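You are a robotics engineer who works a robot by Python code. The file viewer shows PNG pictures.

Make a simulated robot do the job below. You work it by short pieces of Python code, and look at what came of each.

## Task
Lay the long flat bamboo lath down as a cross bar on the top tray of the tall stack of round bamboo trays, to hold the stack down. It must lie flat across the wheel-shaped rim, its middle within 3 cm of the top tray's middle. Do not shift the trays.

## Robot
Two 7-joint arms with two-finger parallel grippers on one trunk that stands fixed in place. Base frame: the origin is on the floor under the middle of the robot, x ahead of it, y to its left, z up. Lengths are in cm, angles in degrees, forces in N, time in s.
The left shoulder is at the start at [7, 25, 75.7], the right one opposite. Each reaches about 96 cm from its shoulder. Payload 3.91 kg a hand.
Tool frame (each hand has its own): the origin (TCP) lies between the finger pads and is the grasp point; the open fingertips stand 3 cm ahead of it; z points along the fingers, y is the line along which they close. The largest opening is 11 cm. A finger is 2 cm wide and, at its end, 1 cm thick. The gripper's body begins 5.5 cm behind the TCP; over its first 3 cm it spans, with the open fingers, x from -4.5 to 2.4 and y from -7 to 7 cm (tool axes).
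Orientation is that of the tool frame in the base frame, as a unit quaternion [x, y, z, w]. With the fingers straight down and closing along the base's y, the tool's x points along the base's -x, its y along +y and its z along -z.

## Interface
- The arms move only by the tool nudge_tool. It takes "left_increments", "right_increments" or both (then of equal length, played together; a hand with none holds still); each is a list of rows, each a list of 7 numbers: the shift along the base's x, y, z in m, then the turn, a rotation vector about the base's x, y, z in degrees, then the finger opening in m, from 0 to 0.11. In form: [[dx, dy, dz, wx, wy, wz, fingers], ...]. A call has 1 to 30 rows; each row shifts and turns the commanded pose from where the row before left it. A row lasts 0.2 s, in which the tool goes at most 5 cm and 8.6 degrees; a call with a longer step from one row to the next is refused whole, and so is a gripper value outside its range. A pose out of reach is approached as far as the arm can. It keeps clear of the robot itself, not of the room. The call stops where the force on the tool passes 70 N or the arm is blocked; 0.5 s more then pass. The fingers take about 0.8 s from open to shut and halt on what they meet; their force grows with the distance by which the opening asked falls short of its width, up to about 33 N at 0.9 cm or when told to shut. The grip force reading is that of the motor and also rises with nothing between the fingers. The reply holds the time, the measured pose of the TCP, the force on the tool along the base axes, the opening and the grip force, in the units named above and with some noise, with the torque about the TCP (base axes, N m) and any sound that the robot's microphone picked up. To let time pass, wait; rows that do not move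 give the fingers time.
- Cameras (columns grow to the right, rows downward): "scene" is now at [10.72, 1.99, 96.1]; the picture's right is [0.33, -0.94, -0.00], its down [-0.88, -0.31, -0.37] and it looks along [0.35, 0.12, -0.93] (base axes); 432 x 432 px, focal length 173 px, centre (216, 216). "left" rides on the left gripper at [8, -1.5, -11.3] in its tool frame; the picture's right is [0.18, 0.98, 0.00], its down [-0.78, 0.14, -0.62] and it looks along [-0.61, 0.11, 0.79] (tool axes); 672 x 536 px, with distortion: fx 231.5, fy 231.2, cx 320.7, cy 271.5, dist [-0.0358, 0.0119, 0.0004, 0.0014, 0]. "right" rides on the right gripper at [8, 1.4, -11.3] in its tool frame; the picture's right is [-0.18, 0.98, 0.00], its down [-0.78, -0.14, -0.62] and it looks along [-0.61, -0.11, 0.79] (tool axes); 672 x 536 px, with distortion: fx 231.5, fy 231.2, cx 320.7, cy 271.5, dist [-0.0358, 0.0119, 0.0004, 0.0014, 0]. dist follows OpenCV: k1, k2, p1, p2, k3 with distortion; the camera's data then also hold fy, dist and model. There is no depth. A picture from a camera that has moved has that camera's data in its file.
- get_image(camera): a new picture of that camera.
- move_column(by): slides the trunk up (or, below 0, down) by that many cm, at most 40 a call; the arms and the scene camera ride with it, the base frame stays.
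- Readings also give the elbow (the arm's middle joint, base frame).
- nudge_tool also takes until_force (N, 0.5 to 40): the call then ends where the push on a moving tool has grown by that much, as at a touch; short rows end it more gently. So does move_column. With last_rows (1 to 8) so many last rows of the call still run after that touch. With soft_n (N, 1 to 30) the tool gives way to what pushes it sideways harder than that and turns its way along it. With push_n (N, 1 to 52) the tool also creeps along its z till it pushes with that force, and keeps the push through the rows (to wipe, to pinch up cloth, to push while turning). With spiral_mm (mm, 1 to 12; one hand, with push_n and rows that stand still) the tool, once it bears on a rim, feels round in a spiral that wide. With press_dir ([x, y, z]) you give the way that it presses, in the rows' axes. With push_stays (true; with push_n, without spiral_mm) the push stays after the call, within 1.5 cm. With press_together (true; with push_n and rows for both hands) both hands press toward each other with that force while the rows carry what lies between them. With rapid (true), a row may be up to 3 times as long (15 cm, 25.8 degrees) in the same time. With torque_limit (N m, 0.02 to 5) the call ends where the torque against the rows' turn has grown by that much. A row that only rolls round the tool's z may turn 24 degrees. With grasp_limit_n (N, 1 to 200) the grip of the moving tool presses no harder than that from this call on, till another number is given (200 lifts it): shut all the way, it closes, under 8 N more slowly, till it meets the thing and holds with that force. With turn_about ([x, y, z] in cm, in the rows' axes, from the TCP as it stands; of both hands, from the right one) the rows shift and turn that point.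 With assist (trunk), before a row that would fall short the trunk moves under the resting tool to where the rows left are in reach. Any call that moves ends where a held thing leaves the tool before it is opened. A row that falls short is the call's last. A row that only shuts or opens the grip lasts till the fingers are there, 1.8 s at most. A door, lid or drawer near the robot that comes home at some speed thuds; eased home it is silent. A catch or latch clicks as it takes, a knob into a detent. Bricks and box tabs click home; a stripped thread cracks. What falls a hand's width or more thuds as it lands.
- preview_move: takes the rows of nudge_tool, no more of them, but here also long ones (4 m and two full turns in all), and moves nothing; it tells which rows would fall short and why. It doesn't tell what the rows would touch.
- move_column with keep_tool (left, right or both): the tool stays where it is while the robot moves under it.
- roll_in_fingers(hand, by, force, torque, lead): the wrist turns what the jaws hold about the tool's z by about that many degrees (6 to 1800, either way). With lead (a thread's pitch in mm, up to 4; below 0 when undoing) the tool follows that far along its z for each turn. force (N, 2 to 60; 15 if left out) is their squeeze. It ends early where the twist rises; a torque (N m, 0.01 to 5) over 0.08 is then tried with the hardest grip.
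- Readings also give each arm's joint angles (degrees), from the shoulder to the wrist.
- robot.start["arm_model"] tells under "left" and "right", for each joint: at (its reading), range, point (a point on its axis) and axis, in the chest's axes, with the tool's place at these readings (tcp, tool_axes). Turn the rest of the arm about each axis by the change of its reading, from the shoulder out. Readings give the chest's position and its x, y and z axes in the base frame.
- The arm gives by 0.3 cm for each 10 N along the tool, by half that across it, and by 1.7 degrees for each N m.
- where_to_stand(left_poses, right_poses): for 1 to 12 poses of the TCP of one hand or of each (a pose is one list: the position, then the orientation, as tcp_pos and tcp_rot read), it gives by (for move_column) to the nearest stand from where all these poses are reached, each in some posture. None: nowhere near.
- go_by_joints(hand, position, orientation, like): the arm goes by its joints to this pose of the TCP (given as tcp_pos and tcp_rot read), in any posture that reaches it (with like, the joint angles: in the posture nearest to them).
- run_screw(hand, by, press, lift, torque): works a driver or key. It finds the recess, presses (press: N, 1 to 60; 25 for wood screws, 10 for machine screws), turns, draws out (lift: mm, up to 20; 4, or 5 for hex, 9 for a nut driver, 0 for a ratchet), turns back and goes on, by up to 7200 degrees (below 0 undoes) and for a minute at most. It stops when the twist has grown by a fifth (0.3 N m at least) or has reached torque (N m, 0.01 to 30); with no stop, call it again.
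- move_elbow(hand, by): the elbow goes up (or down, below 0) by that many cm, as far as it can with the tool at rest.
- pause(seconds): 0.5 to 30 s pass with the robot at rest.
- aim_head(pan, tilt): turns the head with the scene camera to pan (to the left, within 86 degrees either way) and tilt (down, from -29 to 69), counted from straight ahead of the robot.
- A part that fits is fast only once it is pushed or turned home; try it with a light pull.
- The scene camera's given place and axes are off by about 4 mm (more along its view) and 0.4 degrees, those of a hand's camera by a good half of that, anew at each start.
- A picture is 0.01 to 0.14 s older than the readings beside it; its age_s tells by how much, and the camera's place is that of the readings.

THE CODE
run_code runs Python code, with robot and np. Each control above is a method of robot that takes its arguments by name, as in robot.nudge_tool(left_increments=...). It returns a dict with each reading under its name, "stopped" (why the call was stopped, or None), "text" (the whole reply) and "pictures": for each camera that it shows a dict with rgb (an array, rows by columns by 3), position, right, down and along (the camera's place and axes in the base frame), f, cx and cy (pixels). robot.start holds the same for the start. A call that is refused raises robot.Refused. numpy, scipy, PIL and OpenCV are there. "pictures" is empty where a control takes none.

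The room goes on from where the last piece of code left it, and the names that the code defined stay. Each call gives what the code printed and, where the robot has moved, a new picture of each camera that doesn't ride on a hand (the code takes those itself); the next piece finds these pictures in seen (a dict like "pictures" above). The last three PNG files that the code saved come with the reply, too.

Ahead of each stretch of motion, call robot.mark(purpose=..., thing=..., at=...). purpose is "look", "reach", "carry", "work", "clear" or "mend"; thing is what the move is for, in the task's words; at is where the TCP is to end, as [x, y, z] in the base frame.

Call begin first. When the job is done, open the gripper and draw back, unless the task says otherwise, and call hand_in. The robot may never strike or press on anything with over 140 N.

Request:
begin()

```text
The code runs in /workdir/runs/start0.
time_s: 0.0
left_tcp_pos: [47.87, 45.8, 43.35]
left_tcp_rot: [0.001, 1.0, -0.001, -0.001]
left_contact_force: [-0.7, 0.2, -0.1]
left_moment: [-0.01, -0.04, 0.01]
left_grip_width: 11.01
left_grasp_force: 0.1
left_joint angles: [21.3, 68.3, -27.6, 110.0, 69.4, -92.4, 28.6]
left_elbow: [14.36, 61.75, 61.8]
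right_tcp_pos: [62.07, -13.31, 45.23]
right_tcp_rot: [0.0, 1.0, -0.001, -0.001]
right_contact_force: [-0.3, 0.1, -0.3]
right_moment: [0.0, -0.01, 0.02]
right_grip_width: 11.02
right_grasp_force: 0.0
right_joint angles: [65.4, 29.4, -71.1, 90.4, -111.5, 95.9, -123.7]
right_elbow: [39.61, -43.06, 61.28]
trunk travel left (down, up): [-19.2, 74.8]
chest position: [0.26, 0.1, 75.65]
chest axes: [[1.0, 0.0, -0.0035], [0.0, 1.0, -0.0011], [0.0035, 0.0011, 1.0]]
head pan, tilt: [19.3, 68.2]
at 0 s; pictures: scene
```

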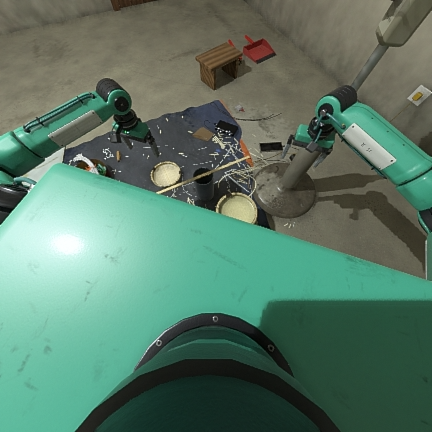

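```python
from PIL import Image
import cv2
def save(p,name,scale=1,crop=None):
    im=Image.fromarray(p['rgb'])
    if crop: im=im.crop(crop)
    im=im.resize((int(im.width*scale),int(im.height*scale)),Image.LANCZOS)
    im.save(name)
print(robot.start.keys())
P0={}
for c in ['scene','left','right']:
    r=robot.get_image(camera=c)
    P0[c]=r['pictures'][c]
    print(c,{k:v for k,v in P0[c].items() if k!='rgb'})
save(P0['scene'],'s.png',4,(100,80,330,260))
save(P0['left'],'l.png',1.6)
save(P0['right'],'r.png',1.6)
print(robot.start['arm_model'])
```

```text
dict_keys(['stopped', 'text', 'time_s', 'left_tcp_pos', 'left_tcp_rot', 'left_contact_force', 'left_moment', 'left_grip_width', 'left_grasp_force', 'left_joint angles', 'left_elbow', 'right_tcp_pos', 'right_tcp_rot', 'right_contact_force', 'right_moment', 'right_grip_width', 'right_grasp_force', 'right_joint angles', 'right_elbow', 'trunk travel left (down, up)', 'chest position', 'chest axes', 'head pan, tilt', 'pictures', 'arm_model'])
scene {'position': array([10.72,  1.99, 96.1 ]), 'right': array([ 3.311e-01, -9.436e-01, -1.000e-04]), 'down': array([-0.8775, -0.3078, -0.3677]), 'along': array([ 0.347 ,  0.1219, -0.9299]), 'f': 173.2, 'cx': 216.0, 'cy': 216.0, 'age_s': 0.021}
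left {'position': array([39.98, 44.24, 54.77]), 'right': array([-0.1759,  0.9844, -0.0017]), 'down': array([0.776 , 0.1397, 0.6151]), 'along': array([ 0.6057,  0.1069, -0.7885]), 'f': 231.5, 'cx': 320.7, 'cy': 271.5, 'fy': 231.2, 'dist': array([-0.0358,  0.0119,  0.0004,  0.0014,  0.    ]), 'model': 'radial', 'age_s': 0.039}
right {'position': array([ 54.1 , -11.78,  56.54]), 'right': array([ 1.769e-01,  9.843e-01, -7.000e-04]), 'down': array([ 0.7775, -0.1393,  0.6133]), 'along': array([ 0.6036, -0.109 , -0.7899]), 'f': 231.5, 'cx': 320.7, 'cy': 271.5, 'fy': 231.2, 'dist': array([-0.0358,  0.0119,  0.0004,  0.0014,  0.    ]), 'model': 'radial', 'age_s': 0.028}
{'left': {'at': [21.3, 68.28, -27.62, 110.0, 69.36, -92.36, 28.64], 'range': [[-66.0, 170.0], [-23.0, 147.0], [-147.0, 147.0], [2.0, 144.0], [-164.0, 164.0], [-115.0, 115.0], [-172.0, 172.0]], 'point': [[6.74, 17.36, 0.08], [6.74, 24.92, 0.08], [8.36, 36.07, -4.04], [14.13, 61.75, -13.8], [25.43, 57.71, -13.95], [47.49, 45.66, -12.8], [47.52, 45.66, -18.3]], 'axis': [[0.0, -1.0, -0.0011], [0.9304, -0.0004, 0.3665], [-0.1356, -0.9294, 0.3433], [-0.1296, -0.3269, -0.9361], [-0.8766, 0.479, -0.0459], [-0.4794, -0.8776, -0.0038], [-0.0059, -0.0011, 1.0]], 'slides': [False, False, False, False, False, False, False], 'tcp': [47.6, 45.68, -31.8], 'tool_axes': [[-1.0, 0.0001, -0.0059], [0.0001, 1.0, 0.0011], [0.0059, 0.0011, -1.0]]}, 'right': {'at': [65.41, 29.39, -71.11, 90.36, -111.46, 95.86, -123.71], 'range': [[-66.0, 170.0], [-23.0, 147.0], [-147.0, 147.0], [2.0, 144.0], [-164.0, 164.0], [-115.0, 115.0], [-172.0, 172.0]], 'point': [[6.74, -17.52, 0.04], [6.74, -25.08, 0.03], [16.26, -30.97, -4.29], [39.59, -43.05, -14.17], [47.72, -34.22, -13.63], [61.6, -13.41, -10.96], [61.63, -13.4, -16.46]], 'axis': [[0.0, -1.0,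 -0.0011], [-0.4129, 0.001, -0.9108], [0.7936, -0.4903, -0.3603], [0.2459, -0.2832, 0.927], [0.5516, 0.8273, 0.1064], [-0.8317, 0.5552, -0.0044], [0.006, 0.0011, -1.0]], 'slides': [False, False, False, False, False, False, False], 'tcp': [61.71, -13.39, -29.96], 'tool_axes': [[-1.0, 0.0002, -0.006], [0.0002, 1.0, 0.0011], [0.006, 0.0011, -1.0]]}}
at 0 s; pictures: s.png, l.png, r.png
```

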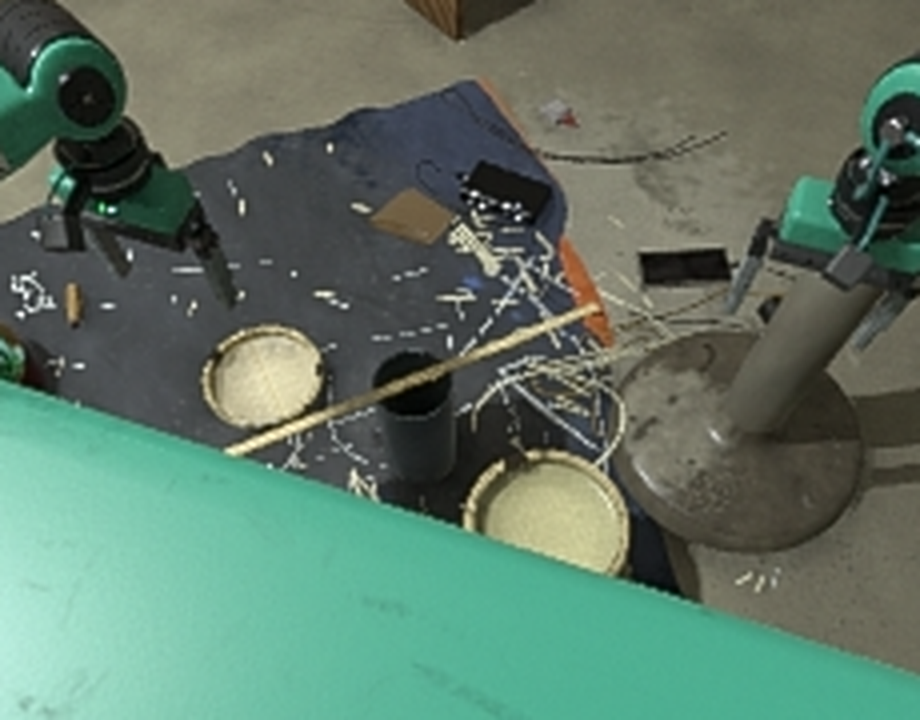

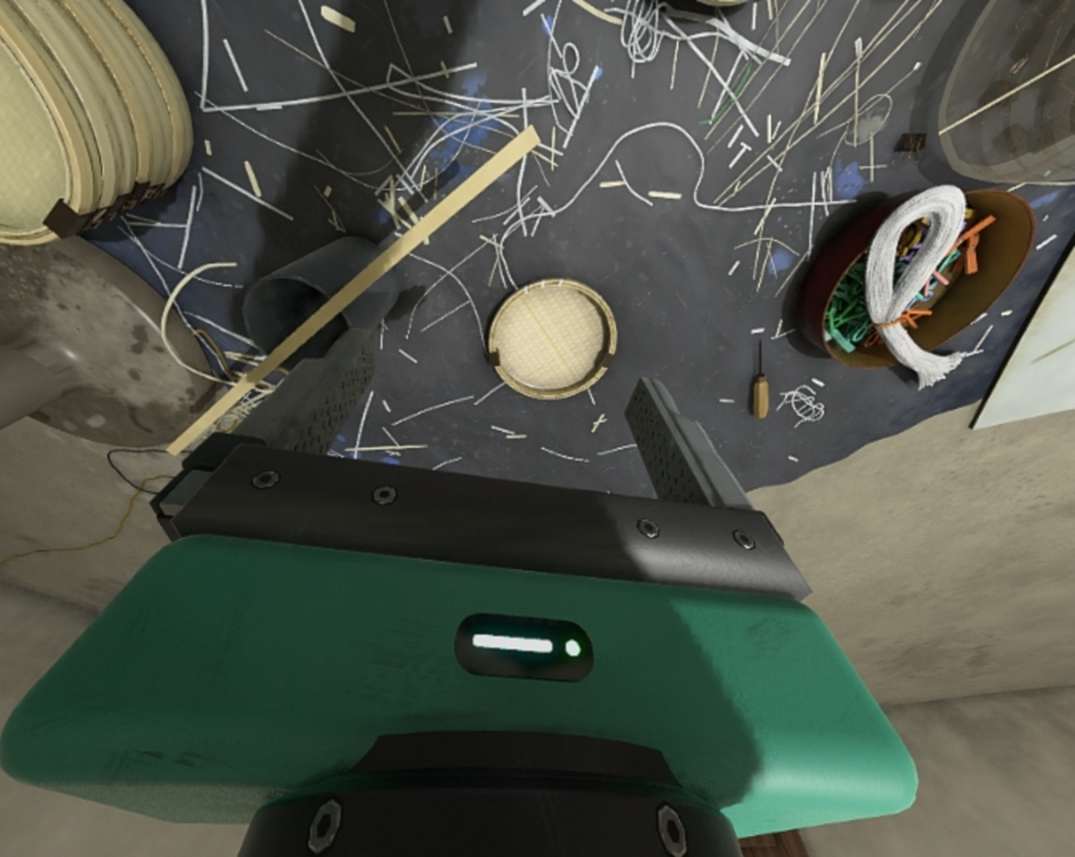

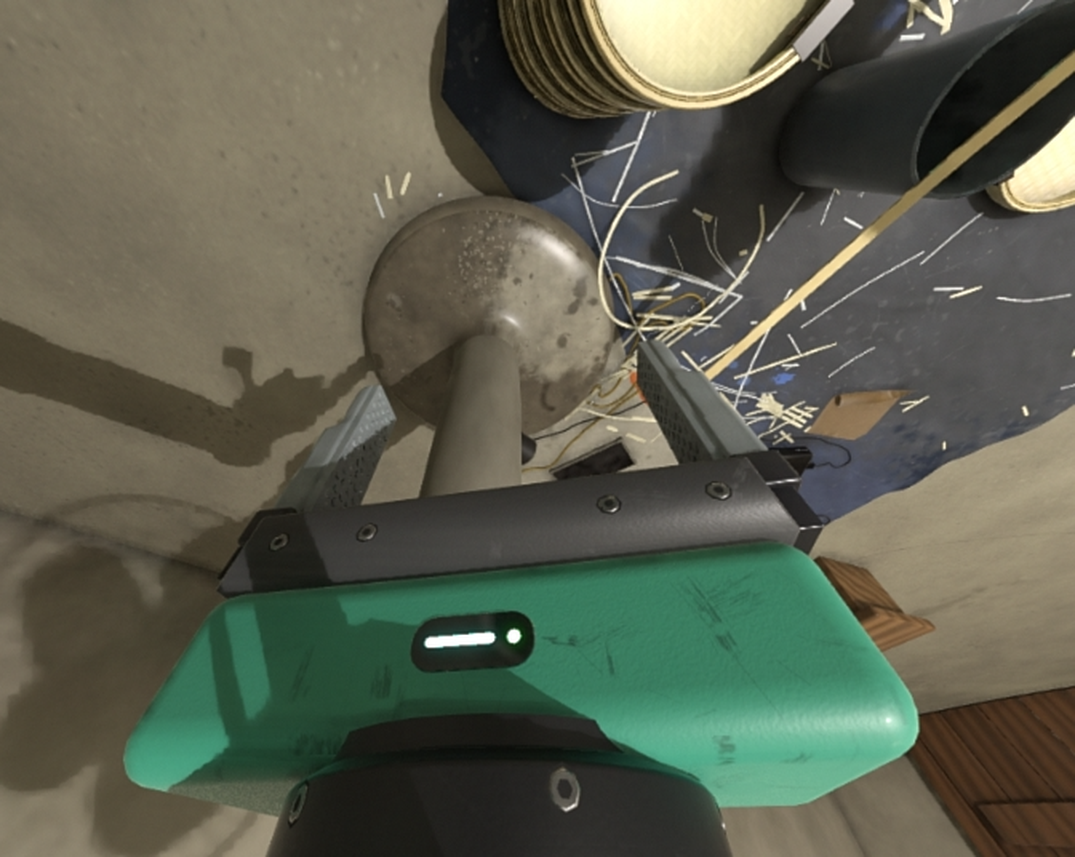

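```python
def ray(p,u,v):
    if 'dist' in p:
        K=np.array([[p['f'],0,p['cx']],[0,p['fy'],p['cy']],[0,0,1]])
        x,y=cv2.undistortPointsIter(np.array([[[u,v]]],float),K,np.array(p['dist']),None,None,(3,100,1e-9))[0,0]
    else:
        x,y=(u-p['cx'])/p['f'],(v-p['cy'])/p['f']
    d=p['right']*x+p['down']*y+p['along']
    return np.array(p['position']),d/np.linalg.norm(d)
def atz(p,u,v,z):
    o,d=ray(p,u,v); return o+d*(z-o[2])/d[2]
def proj(p,X):
    X=np.atleast_2d(np.array(X,float))-p['position']
    c=np.stack([X@p['right'],X@p['down'],X@p['along']],1)
    x,y=c[:,0]/c[:,2],c[:,1]/c[:,2]
    if 'dist' in p:
        k1,k2,p1,p2,k3=p['dist']; r2=x*x+y*y; s=1+k1*r2+k2*r2*r2+k3*r2**3
        x,y=x*s+2*p1*x*y+p2*(r2+2*x*x), y*s+p1*(r2+2*y*y)+2*p2*x*y
    return np.stack([p['cx']+p['f']*x,p['cy']+p.get('fy',p['f'])*y],1)
def tri(*rs):
    A=np.zeros((3,3));b=np.zeros(3)
    for o,d in rs:
        M=np.eye(3)-np.outer(d,d);A+=M;b+=M@o
    X=np.linalg.solve(A,b)
    return X,[np.linalg.norm(np.cross(X-o,d)) for o,d in rs]
from PIL import ImageDraw
def zoom(p,name,crop,s,pts=None,step=20):
    im=Image.fromarray(p['rgb']).crop(crop); im=im.resize((im.width*s,im.height*s),Image.BICUBIC)
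    d=ImageDraw.Draw(im)
    for u in range((crop[0]//step+1)*step,crop[2],step):
        x=(u-crop[0]+.5)*s; d.line([(x,0),(x,8)],fill='red'); d.text((x+2,8),str(u),fill='red')
    for v in range((crop[1]//step+1)*step,crop[3],step):
        y=(v-crop[1]+.5)*s; d.line([(0,y),(8,y)],fill='red'); d.text((10,y-4),str(v),fill='red')
    if pts is not None:
        for u,v in pts:
            x=(u-crop[0]+.5)*s;y=(v-crop[1]+.5)*s
            d.ellipse([x-1.5,y-1.5,x+1.5,y+1.5],fill='magenta')
    im.save(name)
zoom(P0['scene'],'s.png',(145,145,275,235),9,step=10)
zoom(P0['left'],'l.png',(0,0,360,300),3)
zoom(P0['right'],'r.png',(290,0,672,260),3)
```

```text
at 0 s; pictures: s.png, l.png, r.png
```

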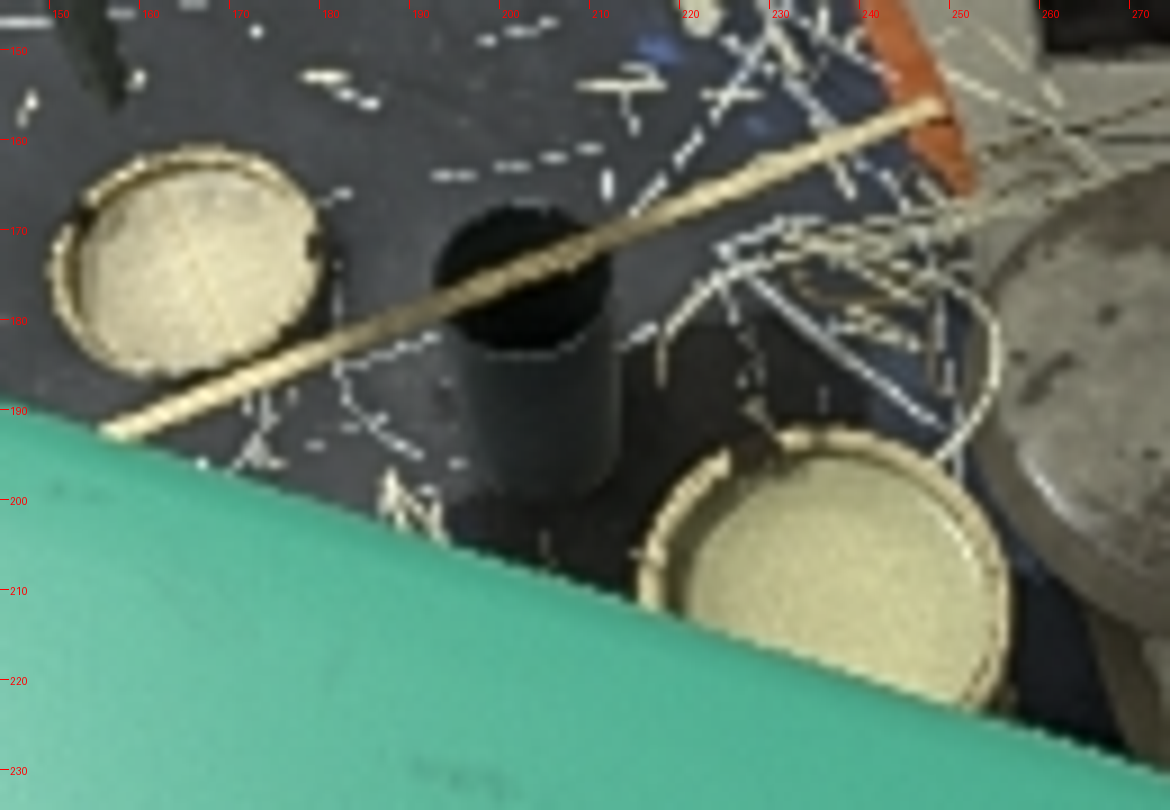

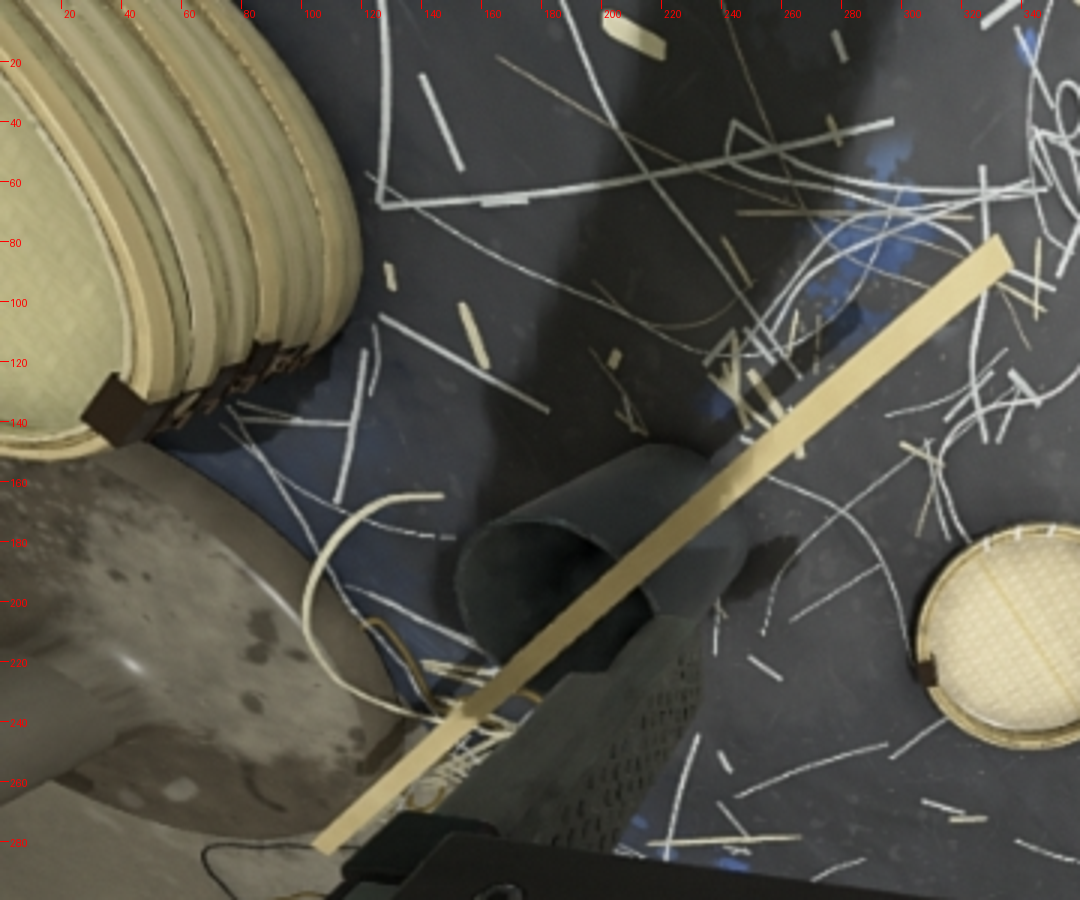

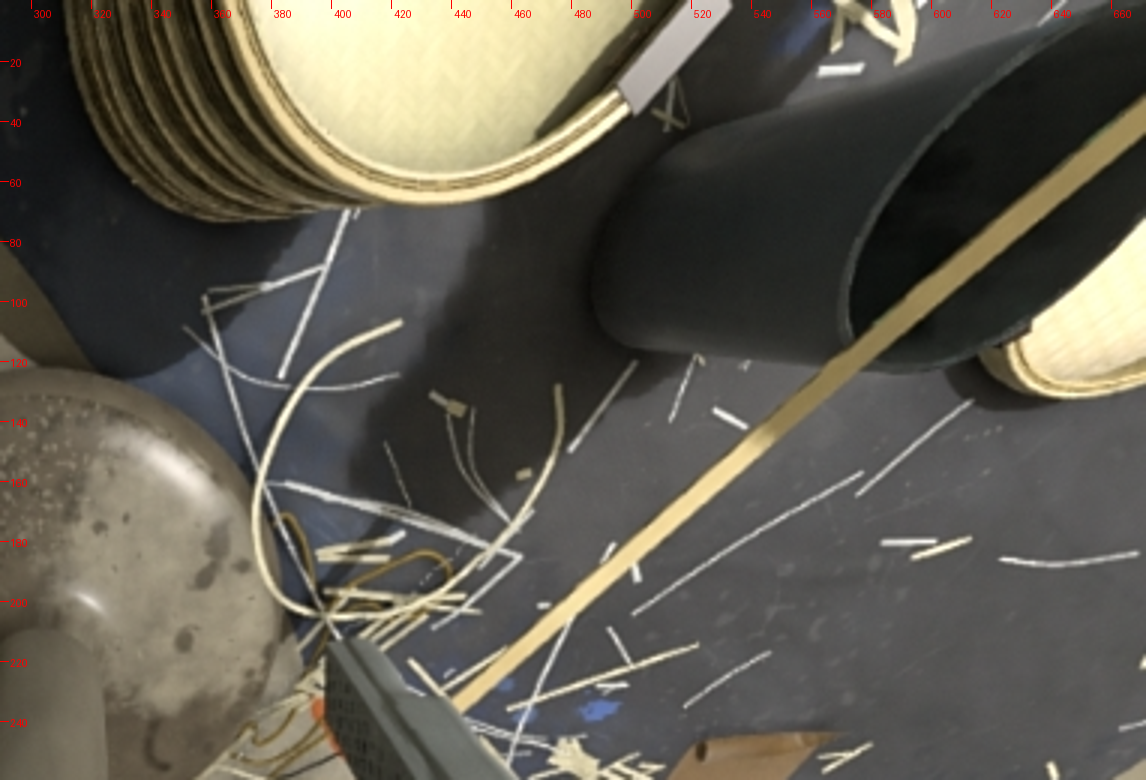

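```python
S,L,R_=P0['scene'],P0['left'],P0['right']
print(tri(ray(L,106.8,281.7),ray(S,248.8,156)))
def zp(crop,s,pts): return [(crop[0]+x/s-.5,crop[1]+y/s-.5) for x,y in pts]
cs=lambda pts: zp((145,145),9,pts); cl=lambda pts: zp((0,0),3,pts); cr=lambda pts: zp((290,0),3,pts)
for z in [20,22,24,26,28,30]:
    print(z,'L',[atz(L,*q,z)[:2].round(1) for q in cl([(1005,250),(321,847)])],'S',[atz(S,*q,z)[:2].round(1) for q in cs([(105,432),(938,104)])],'R',[atz(R_,*q,z)[:2].round(1) for q in cr([(1140,120),(460,702)])])
from scipy.optimize import least_squares
def fitcirc(obs,x0):
    def res(x):
        return np.array([np.linalg.norm(atz(p,u,v,x[2])[:2]-x[:2])-x[3] for p,pts in obs for u,v in pts])
    r=least_squares(res,x0); return r.x,r.fun.round(2)
print('pipe',fitcirc([(S,cs([(434,280),(520,204),(611,270),(520,353),(460,228),(585,330),(460,335)])),(L,cl([(457,580),(520,518),(600,543),(650,600),(470,635),(475,538)])),(R_,cr([(840,300),(870,215),(950,120),(1040,45),(900,373),(1000,345)]))],[58,20,25,5]))
print('tray',fitcirc([(S,cs([(638,590),(670,500),(830,425),(940,460),(1012,600),(985,700)])),(L,cl([(50,459),(100,450),(150,350),(135,250),(80,150),(10,55)])),(R_,cr([(225,10),(260,100),(330,175),(430,205),(530,185),(620,125)]))],[42,3,20,10]))
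```

```text
(array([77.43072055,  6.61537682, 20.28339381]), [np.float64(0.535309167359508), np.float64(0.5353091673595037)])
20 L [array([38.6, 45.6]), array([77. ,  6.6])] S [array([41.1, 44.3]), array([78.3,  6.7])] R [array([56.5, 27.2]), array([77.4,  6.1])]
22 L [array([38.7, 45.5]), array([74.9,  8.7])] S [array([40.3, 43.2]), array([76.6,  6.6])] R [array([56.4, 25. ]), array([76.1,  5.2])]
24 L [array([38.8, 45.4]), array([72.7, 10.9])] S [array([39.5, 42.1]), array([74.8,  6.5])] R [array([56.3, 22.9]), array([74.8,  4.2])]
26 L [array([38.9, 45.3]), array([70.6, 13.1])] S [array([38.7, 41. ]), array([73. ,  6.4])] R [array([56.1, 20.8]), array([73.6,  3.2])]
28 L [array([38.9, 45.3]), array([68.5, 15.2])] S [array([37.9, 39.9]), array([71.2,  6.2])] R [array([56. , 18.6]), array([72.3,  2.2])]
30 L [array([39. , 45.2]), array([66.4, 17.4])] S [array([37.1, 38.8]), array([69.5,  6.1])] R [array([55.9, 16.5]), array([71. ,  1.2])]
pipe (array([58.38972148, 25.7092429 , 19.49498723,  5.47554592]), array([ 0.14,  0.15, -0.7 , -0.74,  0.27, -0.94, -0.2 ,  0.17,  0.41,
        0.19, -0.21,  0.02,  0.32,  0.54,  0.59,  0.23,  0.05, -0.  ,
       -0.27]))
tray (array([43.96814134,  3.40707254, 21.85073917,  9.89485309]), array([ 0.09,  0.17,  0.38,  0.35, -0.49, -0.52, -0.76, -0.62, -0.37,
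        0.14,  0.18,  0.21,  0.29,  0.4 ,  0.34,  0.19,  0.12, -0.1 ]))
at 0 s; pictures: none, as the robot has not moved
```

```python
from scipy.spatial.transform import Rotation as Rot
print('clip',tri(ray(S,*cs([(752,450)])[0]),ray(L,*cl([(112,408)])[0]),ray(R_,*cr([(672,50)])[0])))
print('fan pole',atz(R_,306,215,5),atz(S,283,186,5))
print('lath width',np.linalg.norm(atz(L,*cl([(996,234)])[0],20)-atz(L,*cl([(1014,265)])[0],20)))
def Rdown(yaw): return Rot.from_euler('z',yaw,degrees=True)*Rot.from_quat([0,1,0,0])
r=robot.preview_move(left_increments=[[.101,-.198,-.123,0,0,-45,.045],[0,0,-.09,0,0,0,.045],[0,0,.08,0,0,0,.015],[-.14,-.226,0,0,0,0,.015],[0,0,-.06,0,0,0,.015],[0,0.05,.15,0,0,0,.04]])
print(r['text'])
zoom(L,'l.png',(0,0,140,160),6)
zoom(L,'l2.png',(295,165,395,260),9)
```

```text
clip (array([50.77984818,  9.45355136, 21.58009226]), [np.float64(0.5485807870892169), np.float64(0.5999700953987177), np.float64(0.49242534918301295)])
fan pole [ 76.12724316 -19.32454147   5.        ] [ 76.66681172 -17.97097382   5.        ]
lath width 1.2167808035886571
every row is in reach
at 0 s; pictures: scene, l.png, l2.png
```

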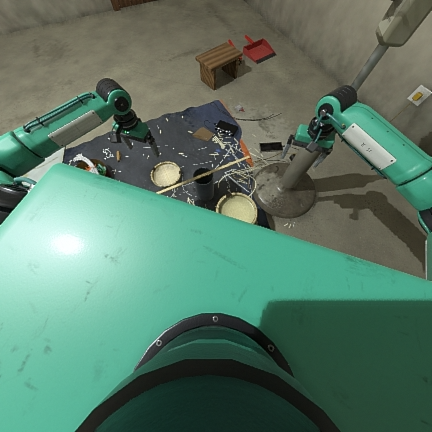

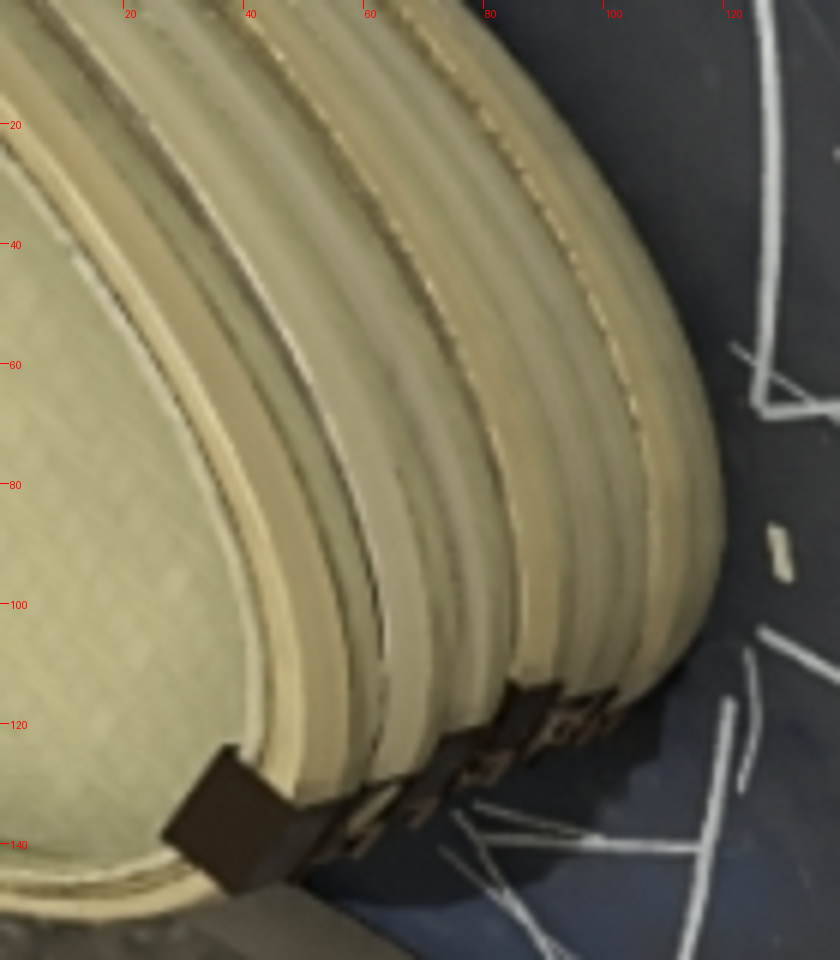

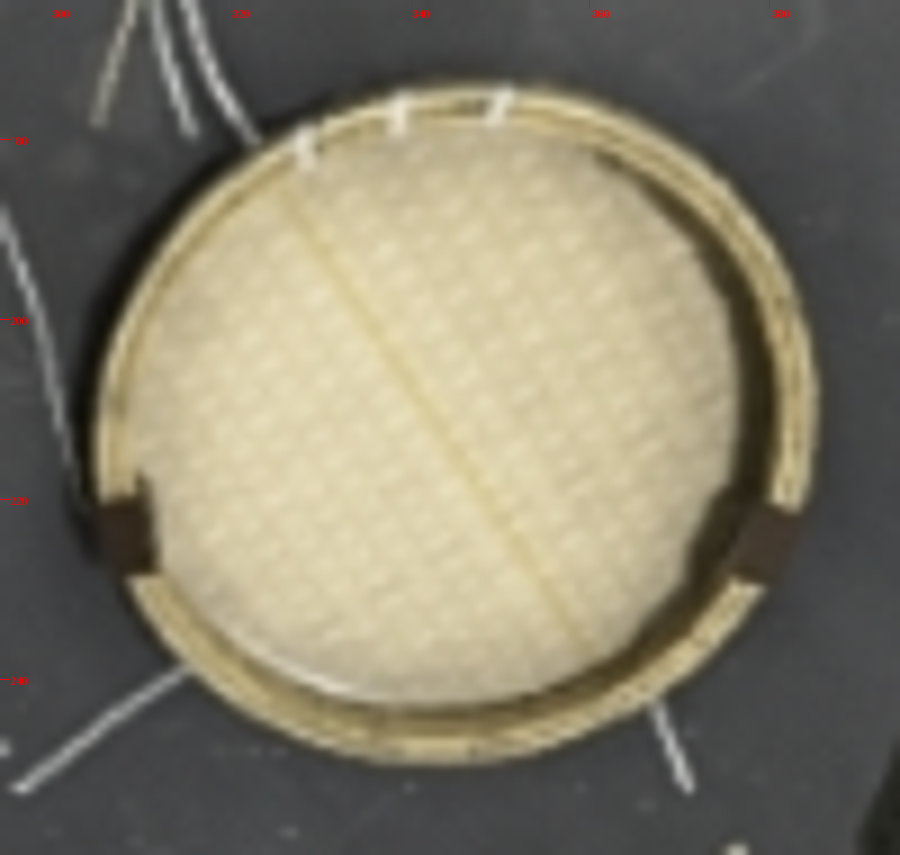

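```python
cmd={'p':np.array(robot.start['left_tcp_pos'],float),'yaw':0.,'g':11.}
def show(r,side='left'):
    print({k:v for k,v in r.items() if k.startswith(side) or k in('stopped','time_s','chest position')})
    for ln in r['text'].split('\n'):
        if not ln.startswith(('left_','right_','chest','trunk','head','time_s')): print('  |',ln)
def go(p,yaw=None,g=None,n=8,via=None,**kw):
    p=np.array(p,float); yaw=cmd['yaw'] if yaw is None else yaw; g=cmd['g'] if g is None else g
    t=np.linspace(0,1,n+1); s=t*t*(3-2*t)
    C=[cmd['p']]+[np.array(v,float) for v in (via or [])]+[p]
    from math import comb
    m=len(C)-1
    P=sum(comb(m,i)*np.outer(s**i*(1-s)**(m-i),C[i]) for i in range(m+1))
    rows=[[*map(float,(P[i+1]-P[i])/100),0.,0.,float((yaw-cmd['yaw'])*(s[i+1]-s[i])),float((cmd['g']+(g-cmd['g'])*s[i+1])/100)] for i in range(n)]
    r=robot.nudge_tool(left_increments=rows,**kw)
    cmd.update(p=p if not r['stopped'] else np.array(r['left_tcp_pos'],float),yaw=yaw,g=g)
    show(r); return r
robot.mark(purpose='reach',thing='long flat bamboo lath',at=[58,26,22])
r=go([58,26,28.5],yaw=-45,g=4.0,n=10,via=[[57,28,40]])
L1=robot.get_image(camera='left')['pictures']['left']
R1=robot.get_image(camera='right')['pictures']['right']
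zoom(L1,'l.png',(0,0,672,400),2)
zoom(R1,'r.png',(290,0,672,260),3)
```

```text
{'stopped': None, 'time_s': 3.3, 'left_tcp_pos': [57.9, 25.82, 28.74], 'left_tcp_rot': [0.381, 0.925, 0.0, -0.002], 'left_contact_force': [0.0, 0.0, -1.1], 'left_moment': [0.01, -0.02, 0.01], 'left_grip_width': 3.93, 'left_grasp_force': 0.0, 'left_joint angles': [37.1, 36.5, -52.2, 88.5, 50.1, -88.9, -6.6], 'left_elbow': [27.9, 47.36, 50.08], "left joints allow a turn about the tool's z of": [170.0, -230.0], 'chest position': [0.3, 0.05, 75.65]}
  | left joints allow a turn about the tool's z of: [170.0, -230.0]
at 3 s; pictures: scene, l.png, r.png
```

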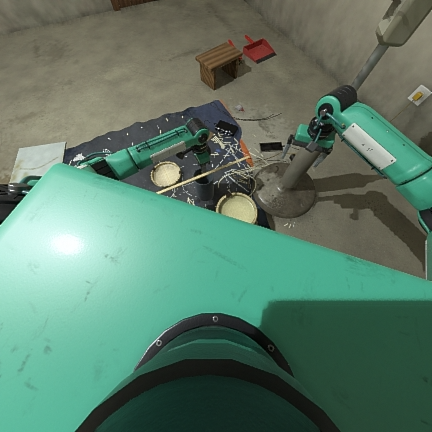

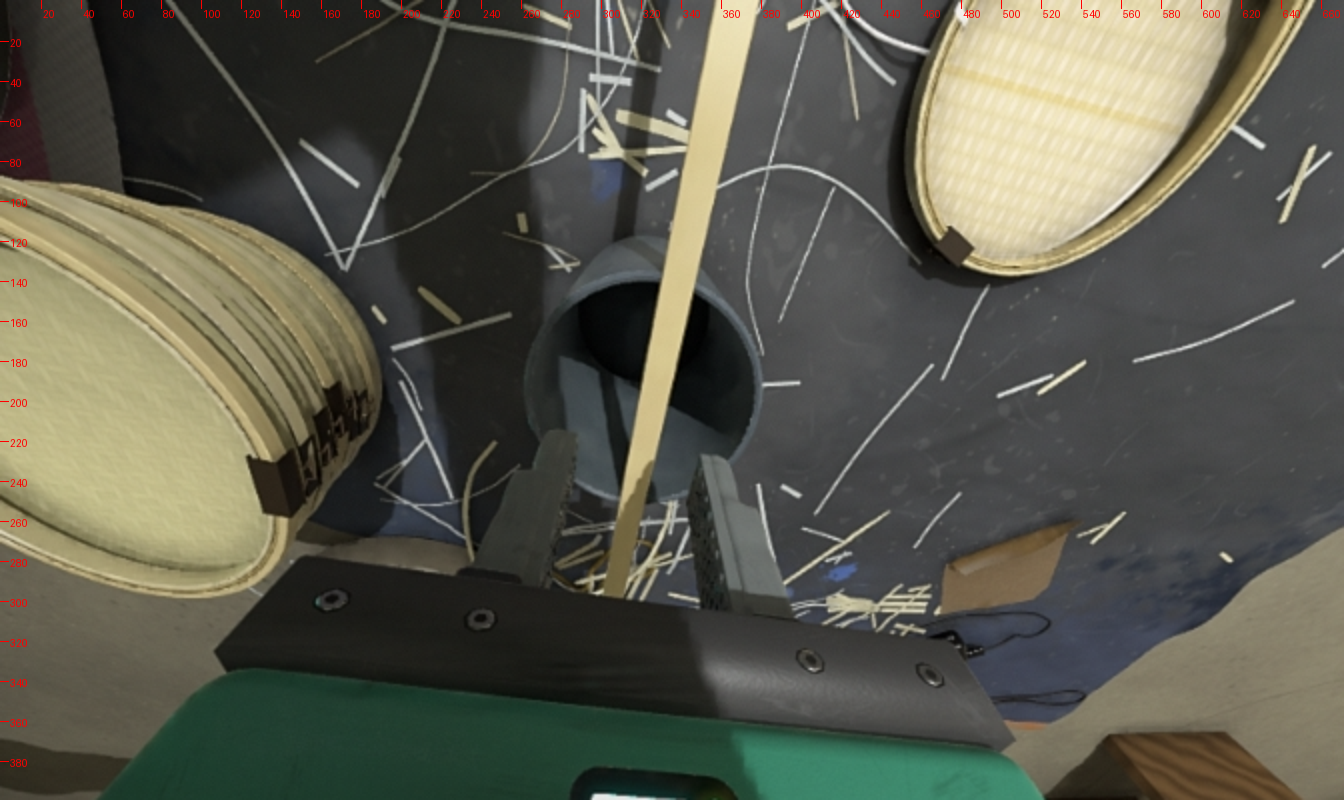

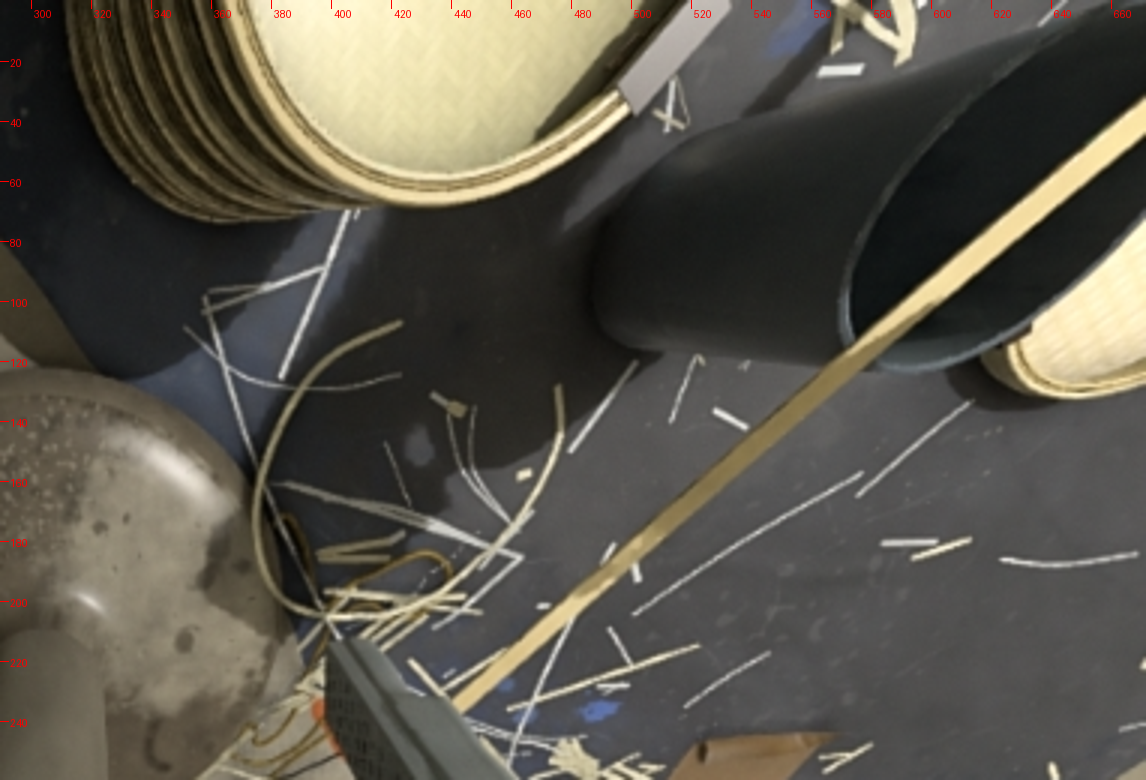

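```python
c1=lambda pts: zp((0,0),2,pts)
from scipy.ndimage import map_coordinates
def edges(p,A,B,ts,w=1.8):
    # lath edge pixels by gradient across the predicted line
    A=np.array(A,float);B=np.array(B,float);d=(B-A)/np.linalg.norm(B-A);nn=np.array([-d[1],d[0],0])
    im=p['rgb'].astype(float); ch=im[...,0]; out=[]
    for t in ts:
        s=np.linspace(-w,w,145); uv=proj(p,A+(B-A)*t+s[:,None]*nn)
        if uv.min()<1 or uv[:,0].max()>im.shape[1]-2: continue
        v=map_coordinates(ch,[uv[:,1],uv[:,0]],order=3); g=np.gradient(v)
        i,j=g.argmax(),g.argmin()
        if 0.8<s[j]-s[i]<2.0: out.append((t,uv[i],uv[j],s[i],s[j]))
    return out
A=[38.6,45.6,20];B=[77.1,6.5,20]
for nm,p in [('L',L),('L1',L1),('R',R1)]:
    e=edges(p,A,B,np.linspace(.02,.98,25)); print(nm,[(round(x[0],2),round(x[3],2),round(x[4],2)) for x in [tuple(float(y) if np.ndim(y)==0 else y for y in x) for x in e]])
pipeL=cl([(457,580),(520,518),(600,543),(650,600),(470,635),(475,538)]);pipeR=cr([(840,300),(870,215),(950,120),(1040,45),(900,373),(1000,345)])
pipeL1=c1([(524,385),(545,322),(600,277),(640,271),(720,290),(762,360),(757,425),(600,497),(680,497)])
print('pipe',fitcirc([(L,pipeL),(R_,pipeR),(L1,pipeL1)],[58,20,25,5]))
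trayR=cr([(225,10),(260,100),(330,175),(430,205),(530,185),(620,125)])
trayL=zp((0,0),6,[(60,915),(170,908),(298,770),(292,600),(210,380),(60,160)])
trayL1=c1([(0,530),(90,578),(200,597),(270,570),(260,435),(170,330),(60,243)])
print('tray',fitcirc([(L,trayL),(R_,trayR),(L1,trayL1)],[42,3,20,10]))
zoom(L1,'l.png',(0,80,200,310),5)
zoom(L1,'l2.png',(250,110,400,300),6)
```

```text
L [(0.02, -0.62, 0.63), (0.06, -0.65, 0.63), (0.1, -0.65, 0.65), (0.14, -0.65, 0.63), (0.18, -0.65, 0.65), (0.26, -0.65, 0.63), (0.3, -0.65, 0.65), (0.34, -0.68, 0.65), (0.38, -0.65, 0.68), (0.42, -0.65, 0.65), (0.46, -0.68, 0.7), (0.5, -0.68, 0.65), (0.54, -0.65, 0.7), (0.58, -0.62, 0.68), (0.74, -0.6, 0.65), (0.78, -0.65, 0.68), (0.82, -0.62, 0.65), (0.98, -0.62, 0.68)]
L1 [(0.3, -0.43, 0.82), (0.34, -0.43, 0.85), (0.38, -0.45, 0.82), (0.42, -0.43, 0.85), (0.46, -0.43, 0.85), (0.5, -0.4, 0.88), (0.54, -0.4, 0.88), (0.58, -0.4, 0.85), (0.98, 0.07, 0.93)]
R [(0.5, -0.8, 0.5), (0.54, -0.77, 0.53), (0.58, -0.77, 0.12), (0.62, -0.7, 0.57), (0.66, -0.7, 0.57), (0.74, -0.62, 0.6), (0.78, -0.68, 0.63), (0.94, -0.55, 0.7)]
pipe (array([16.6890447 ,  9.34962073, 43.42800827, 40.07641131]), array([-0.6 , -0.57,  0.44,  1.53,  0.1 , -0.82,  0.69, -0.25, -1.18,
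       -1.79,  1.56,  1.2 ,  0.79,  0.77,  0.51,  0.29, -0.24, -0.74,
       -0.97, -0.04, -0.69]))
tray (array([44.20104824,  2.97544045, 20.59301756,  9.40111385]), array([-0.2 , -0.35, -0.54, -0.4 , -0.04,  0.07,  0.02,  0.12,  0.16,
        0.29,  0.58,  0.71, -0.52,  0.22, -0.06, -0.39, -0.32,  0.01,
        0.64]))
at 3 s; pictures: l.png, l2.png
```

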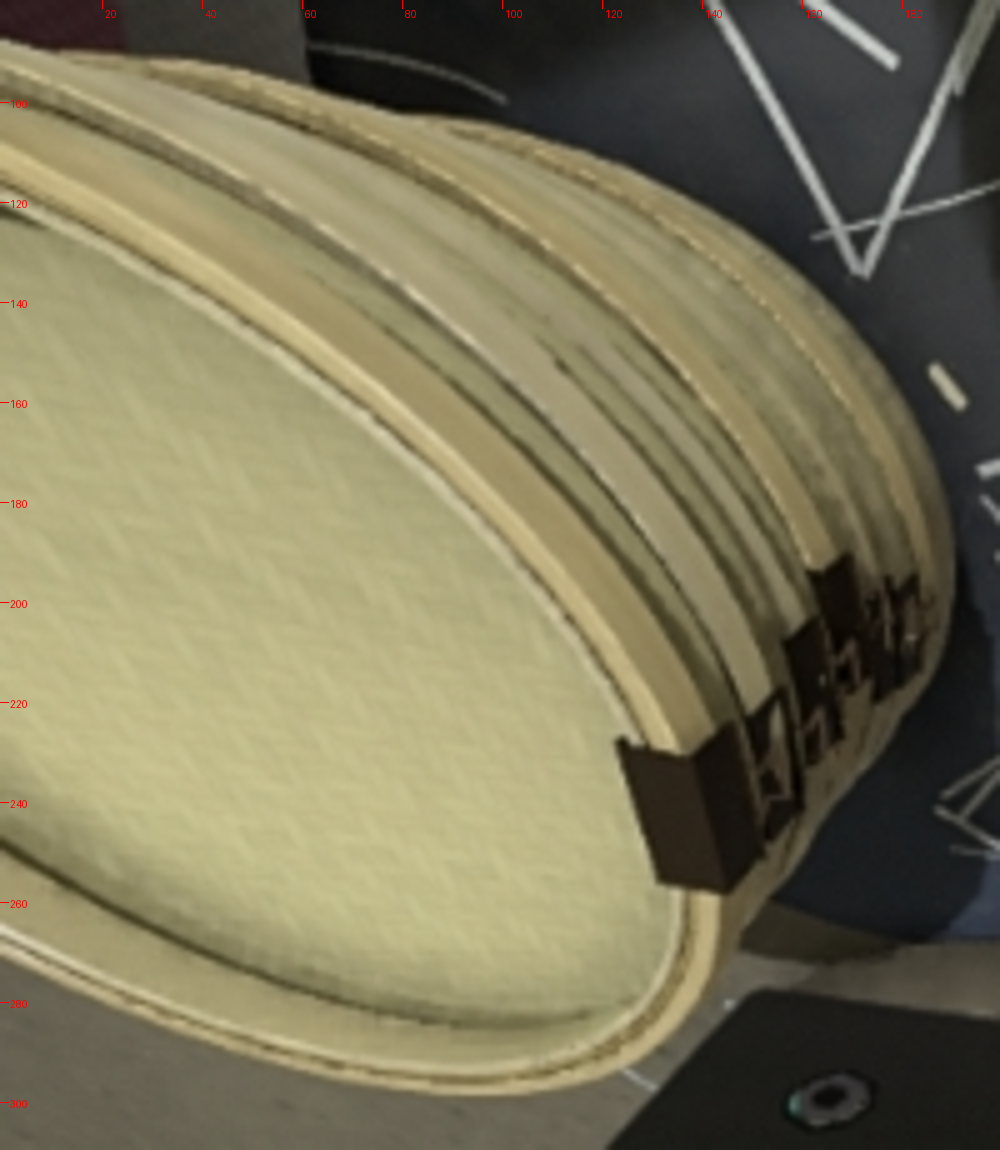

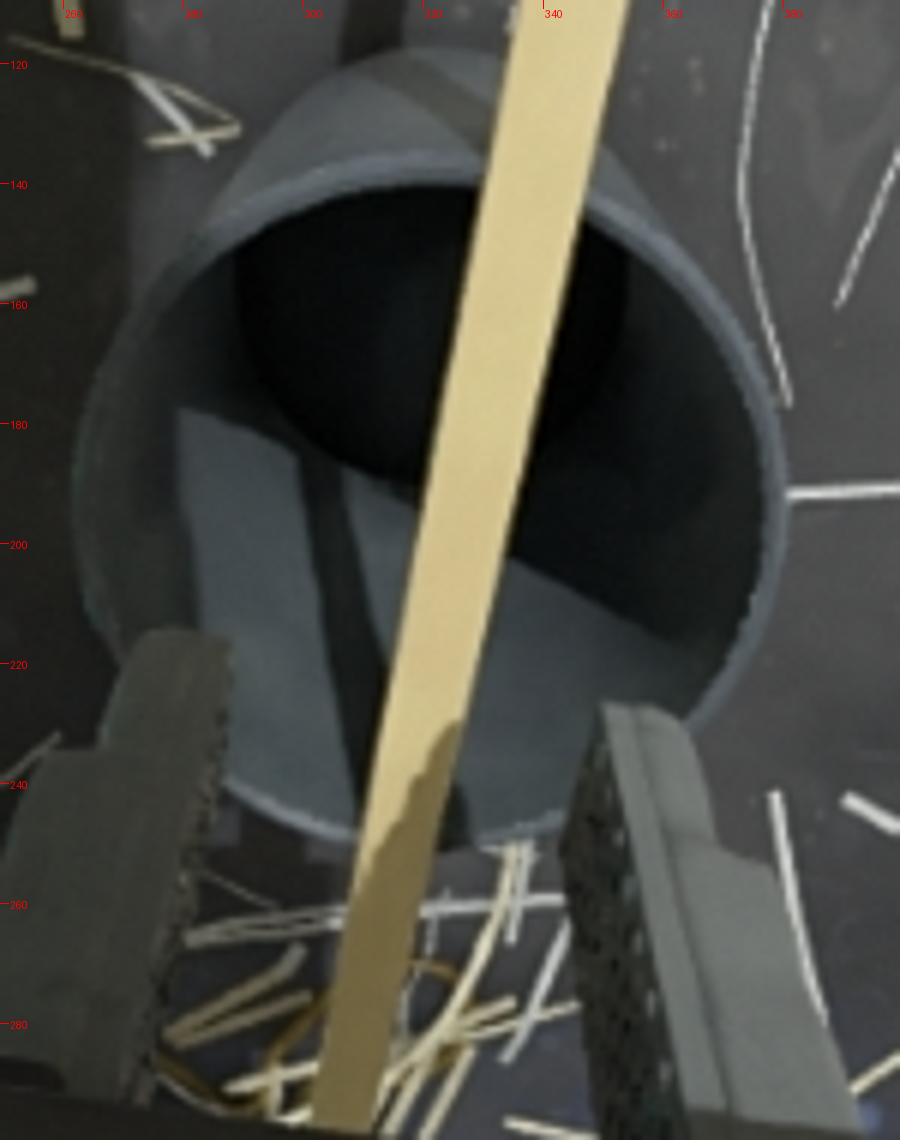

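```python
pipeL1=zp((250,110),6,[(72,490),(110,350),(200,230),(300,170),(420,150),(620,205),(730,330),(788,500),(760,640),(700,728),(520,840),(300,828),(90,630)])
print('pipe all',fitcirc([(L,pipeL),(R_,pipeR),(L1,pipeL1)],[58,26,19.5,5.3]))
print('pipe L',fitcirc([(L,pipeL),(L1,pipeL1)],[58,26,19.5,5.3]))
# dark seam line of the rim
z5=lambda pts: zp((0,80),5,pts)
seamL1=z5([(0,182),(200,285),(400,440),(550,595),(630,710),(690,920),(670,1000),(600,1055),(480,1080),(300,1055),(150,1000),(0,930)])
zoom(R1,'r.png',(355,0,540,80),6)
zoom(L,'l.png',(0,0,70,160),7)
print('clip corners',[tri(ray(L,*a),ray(L1,*b)) for a,b in zip(zp((0,0),6,[(228,745),(162,833),(237,895),(305,808)]),z5([(617,738),(657,884),(725,894),(692,757)]))])
floorL1=z5([(0,843),(150,928),(300,990),(480,1022),(600,1015)])
for z in [18,18.5,19,19.5,20,21,21.5]: print(z,[atz(L1,*q,z)[:2].round(1) for q in floorL1],[atz(L1,*q,z)[:2].round(1) for q in z5([(0,920),(150,990),(300,1045),(480,1066)])])
```

```text
pipe all (array([58.06462245, 25.62436762, 19.24153853,  5.50173951]), array([ 0.09, -0.  , -0.23, -0.44,  0.19,  0.04,  0.34,  0.21, -0.24,
       -0.42,  0.25,  0.2 , -0.05,  0.04,  0.19,  0.27,  0.25,  0.23,
        0.04,  0.06, -0.04, -0.2 , -0.33, -0.36, -0.07]))
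pipe L (array([57.43244911, 26.04704947, 20.50285037,  5.14343341]), array([ 0.02,  0.11,  0.06, -0.04,  0.11,  0.04, -0.09, -0.1 , -0.02,
        0.02, -0.  ,  0.01, -0.09,  0.05,  0.06, -0.01, -0.04, -0.08,
       -0.01]))
clip corners [(array([48.80975679, 10.0786998 , 21.38914292]), [np.float64(0.1436621408293641), np.float64(0.14366214082936177)]), (array([50.93950153,  7.35248549, 21.12476601]), [np.float64(0.061445349730050836), np.float64(0.06144534973004793)]), (array([51.87548122,  8.50225645, 21.36016034]), [np.float64(0.09251364544999896), np.float64(0.09251364545000607)]), (array([49.81168724, 10.79664327, 21.26635581]), [np.float64(0.0948693223476321), np.float64(0.09486932234763647)])]
18 [array([41.6, -7.7]), array([44.4, -7.9]), array([47.3, -7.1]), array([50.5, -4.4]), array([52.1, -1.6])] [array([ 42.3, -10.5]), array([ 45.1, -10.3]), array([48.1, -9.3]), array([51.2, -6.1])]
18.5 [array([41.8, -6.9]), array([44.6, -7. ]), array([47.4, -6.3]), array([50.5, -3.6]), array([52.1, -0.8])] [array([42.5, -9.6]), array([45.3, -9.4]), array([48.2, -8.4]), array([51.2, -5.3])]
19 [array([42., -6.]), array([44.7, -6.2]), array([47.5, -5.4]), array([50.5, -2.9]), array([52.1, -0.1])] [array([42.7, -8.7]), array([45.4, -8.4]), array([48.2, -7.5]), array([51.2, -4.4])]
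19.5 [array([42.3, -5.1]), array([44.9, -5.3]), array([47.6, -4.6]), array([50.5, -2.1]), array([52.1,  0.6])] [array([42.9, -7.7]), array([45.5, -7.5]), array([48.3, -6.6]), array([51.2, -3.6])]
20 [array([42.5, -4.3]), array([45. , -4.4]), array([47.7, -3.7]), array([50.5, -1.3]), array([52.1,  1.3])] [array([43.1, -6.8]), array([45.7, -6.6]), array([48.4, -5.7]), array([51.2, -2.8])]
21 [array([42.9, -2.5]), array([45.3, -2.7]), array([47.8, -2. ]), array([50.6,  0.3]), array([52. ,  2.8])] [array([43.5, -4.9]), array([46. , -4.7]), array([48.5, -3.9]), array([51.2, -1.1])]
21.5 [array([43.2, -1.7]), array([45.5, -1.8]), array([47.9, -1.2]), array([50.6,  1.1]), array([52. ,  3.5])] [array([43.7, -4. ]), array([46.1, -3.8]), array([48.6, -3. ]), array([51.2, -0.3])]
at 3 s; pictures: r.png, l.png
```

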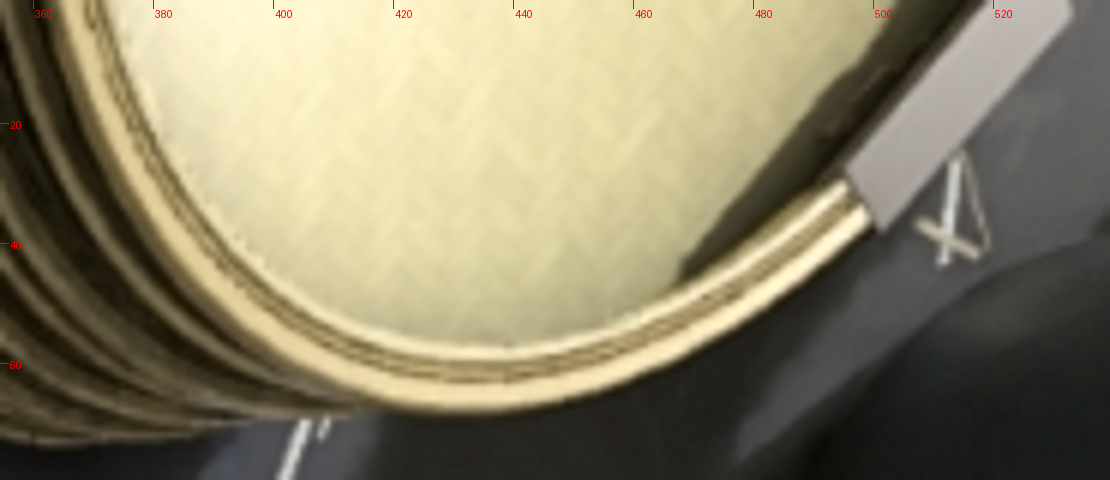

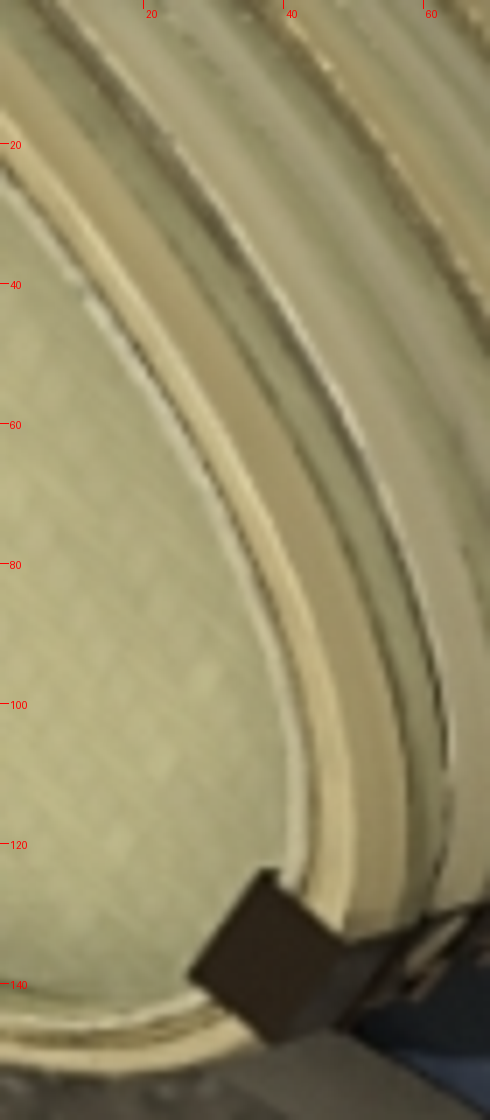

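```python
def ortho(p,z,xr,yr,res=0.1):
    xs=np.arange(xr[1],xr[0],-res);ys=np.arange(yr[1],yr[0],-res)
    X,Y=np.meshgrid(xs,ys,indexing='ij')
    Pn=np.stack([X.ravel(),Y.ravel(),np.full(X.size,z)],1)
    uv=proj(p,Pn); uv[((Pn-p['position'])@p['along'])<1]=-10
    uv=uv.reshape(*X.shape,2).astype(np.float32)
    return cv2.remap(p['rgb'],uv[...,0],uv[...,1],cv2.INTER_CUBIC)
ims=[ortho(p,0.3,(25,105),(-10,60),0.125) for p in (L,L1,R1,S)]
Image.fromarray(np.vstack([np.hstack(ims[:2]),np.hstack(ims[2:])])).save('o.png')
for i in range(5):
    q=robot.get_image(camera='left'); print(q['pictures']['left']['position'],q['pictures']['left']['along'],q.get('left_tcp_pos'))
print(L1['position'],L1['along'])
```

```text
[51.35 30.32 40.01] [ 0.5023 -0.3477 -0.7917] None
[51.35 30.32 40.01] [ 0.5023 -0.3477 -0.7917] None
[51.35 30.32 40.01] [ 0.5023 -0.3477 -0.7917] None
[51.35 30.32 40.01] [ 0.5023 -0.3477 -0.7917] None
[51.35 30.32 40.01] [ 0.5023 -0.3477 -0.7917] None
[51.35 30.32 40.01] [ 0.5023 -0.3477 -0.7917]
at 3 s; pictures: o.png
```

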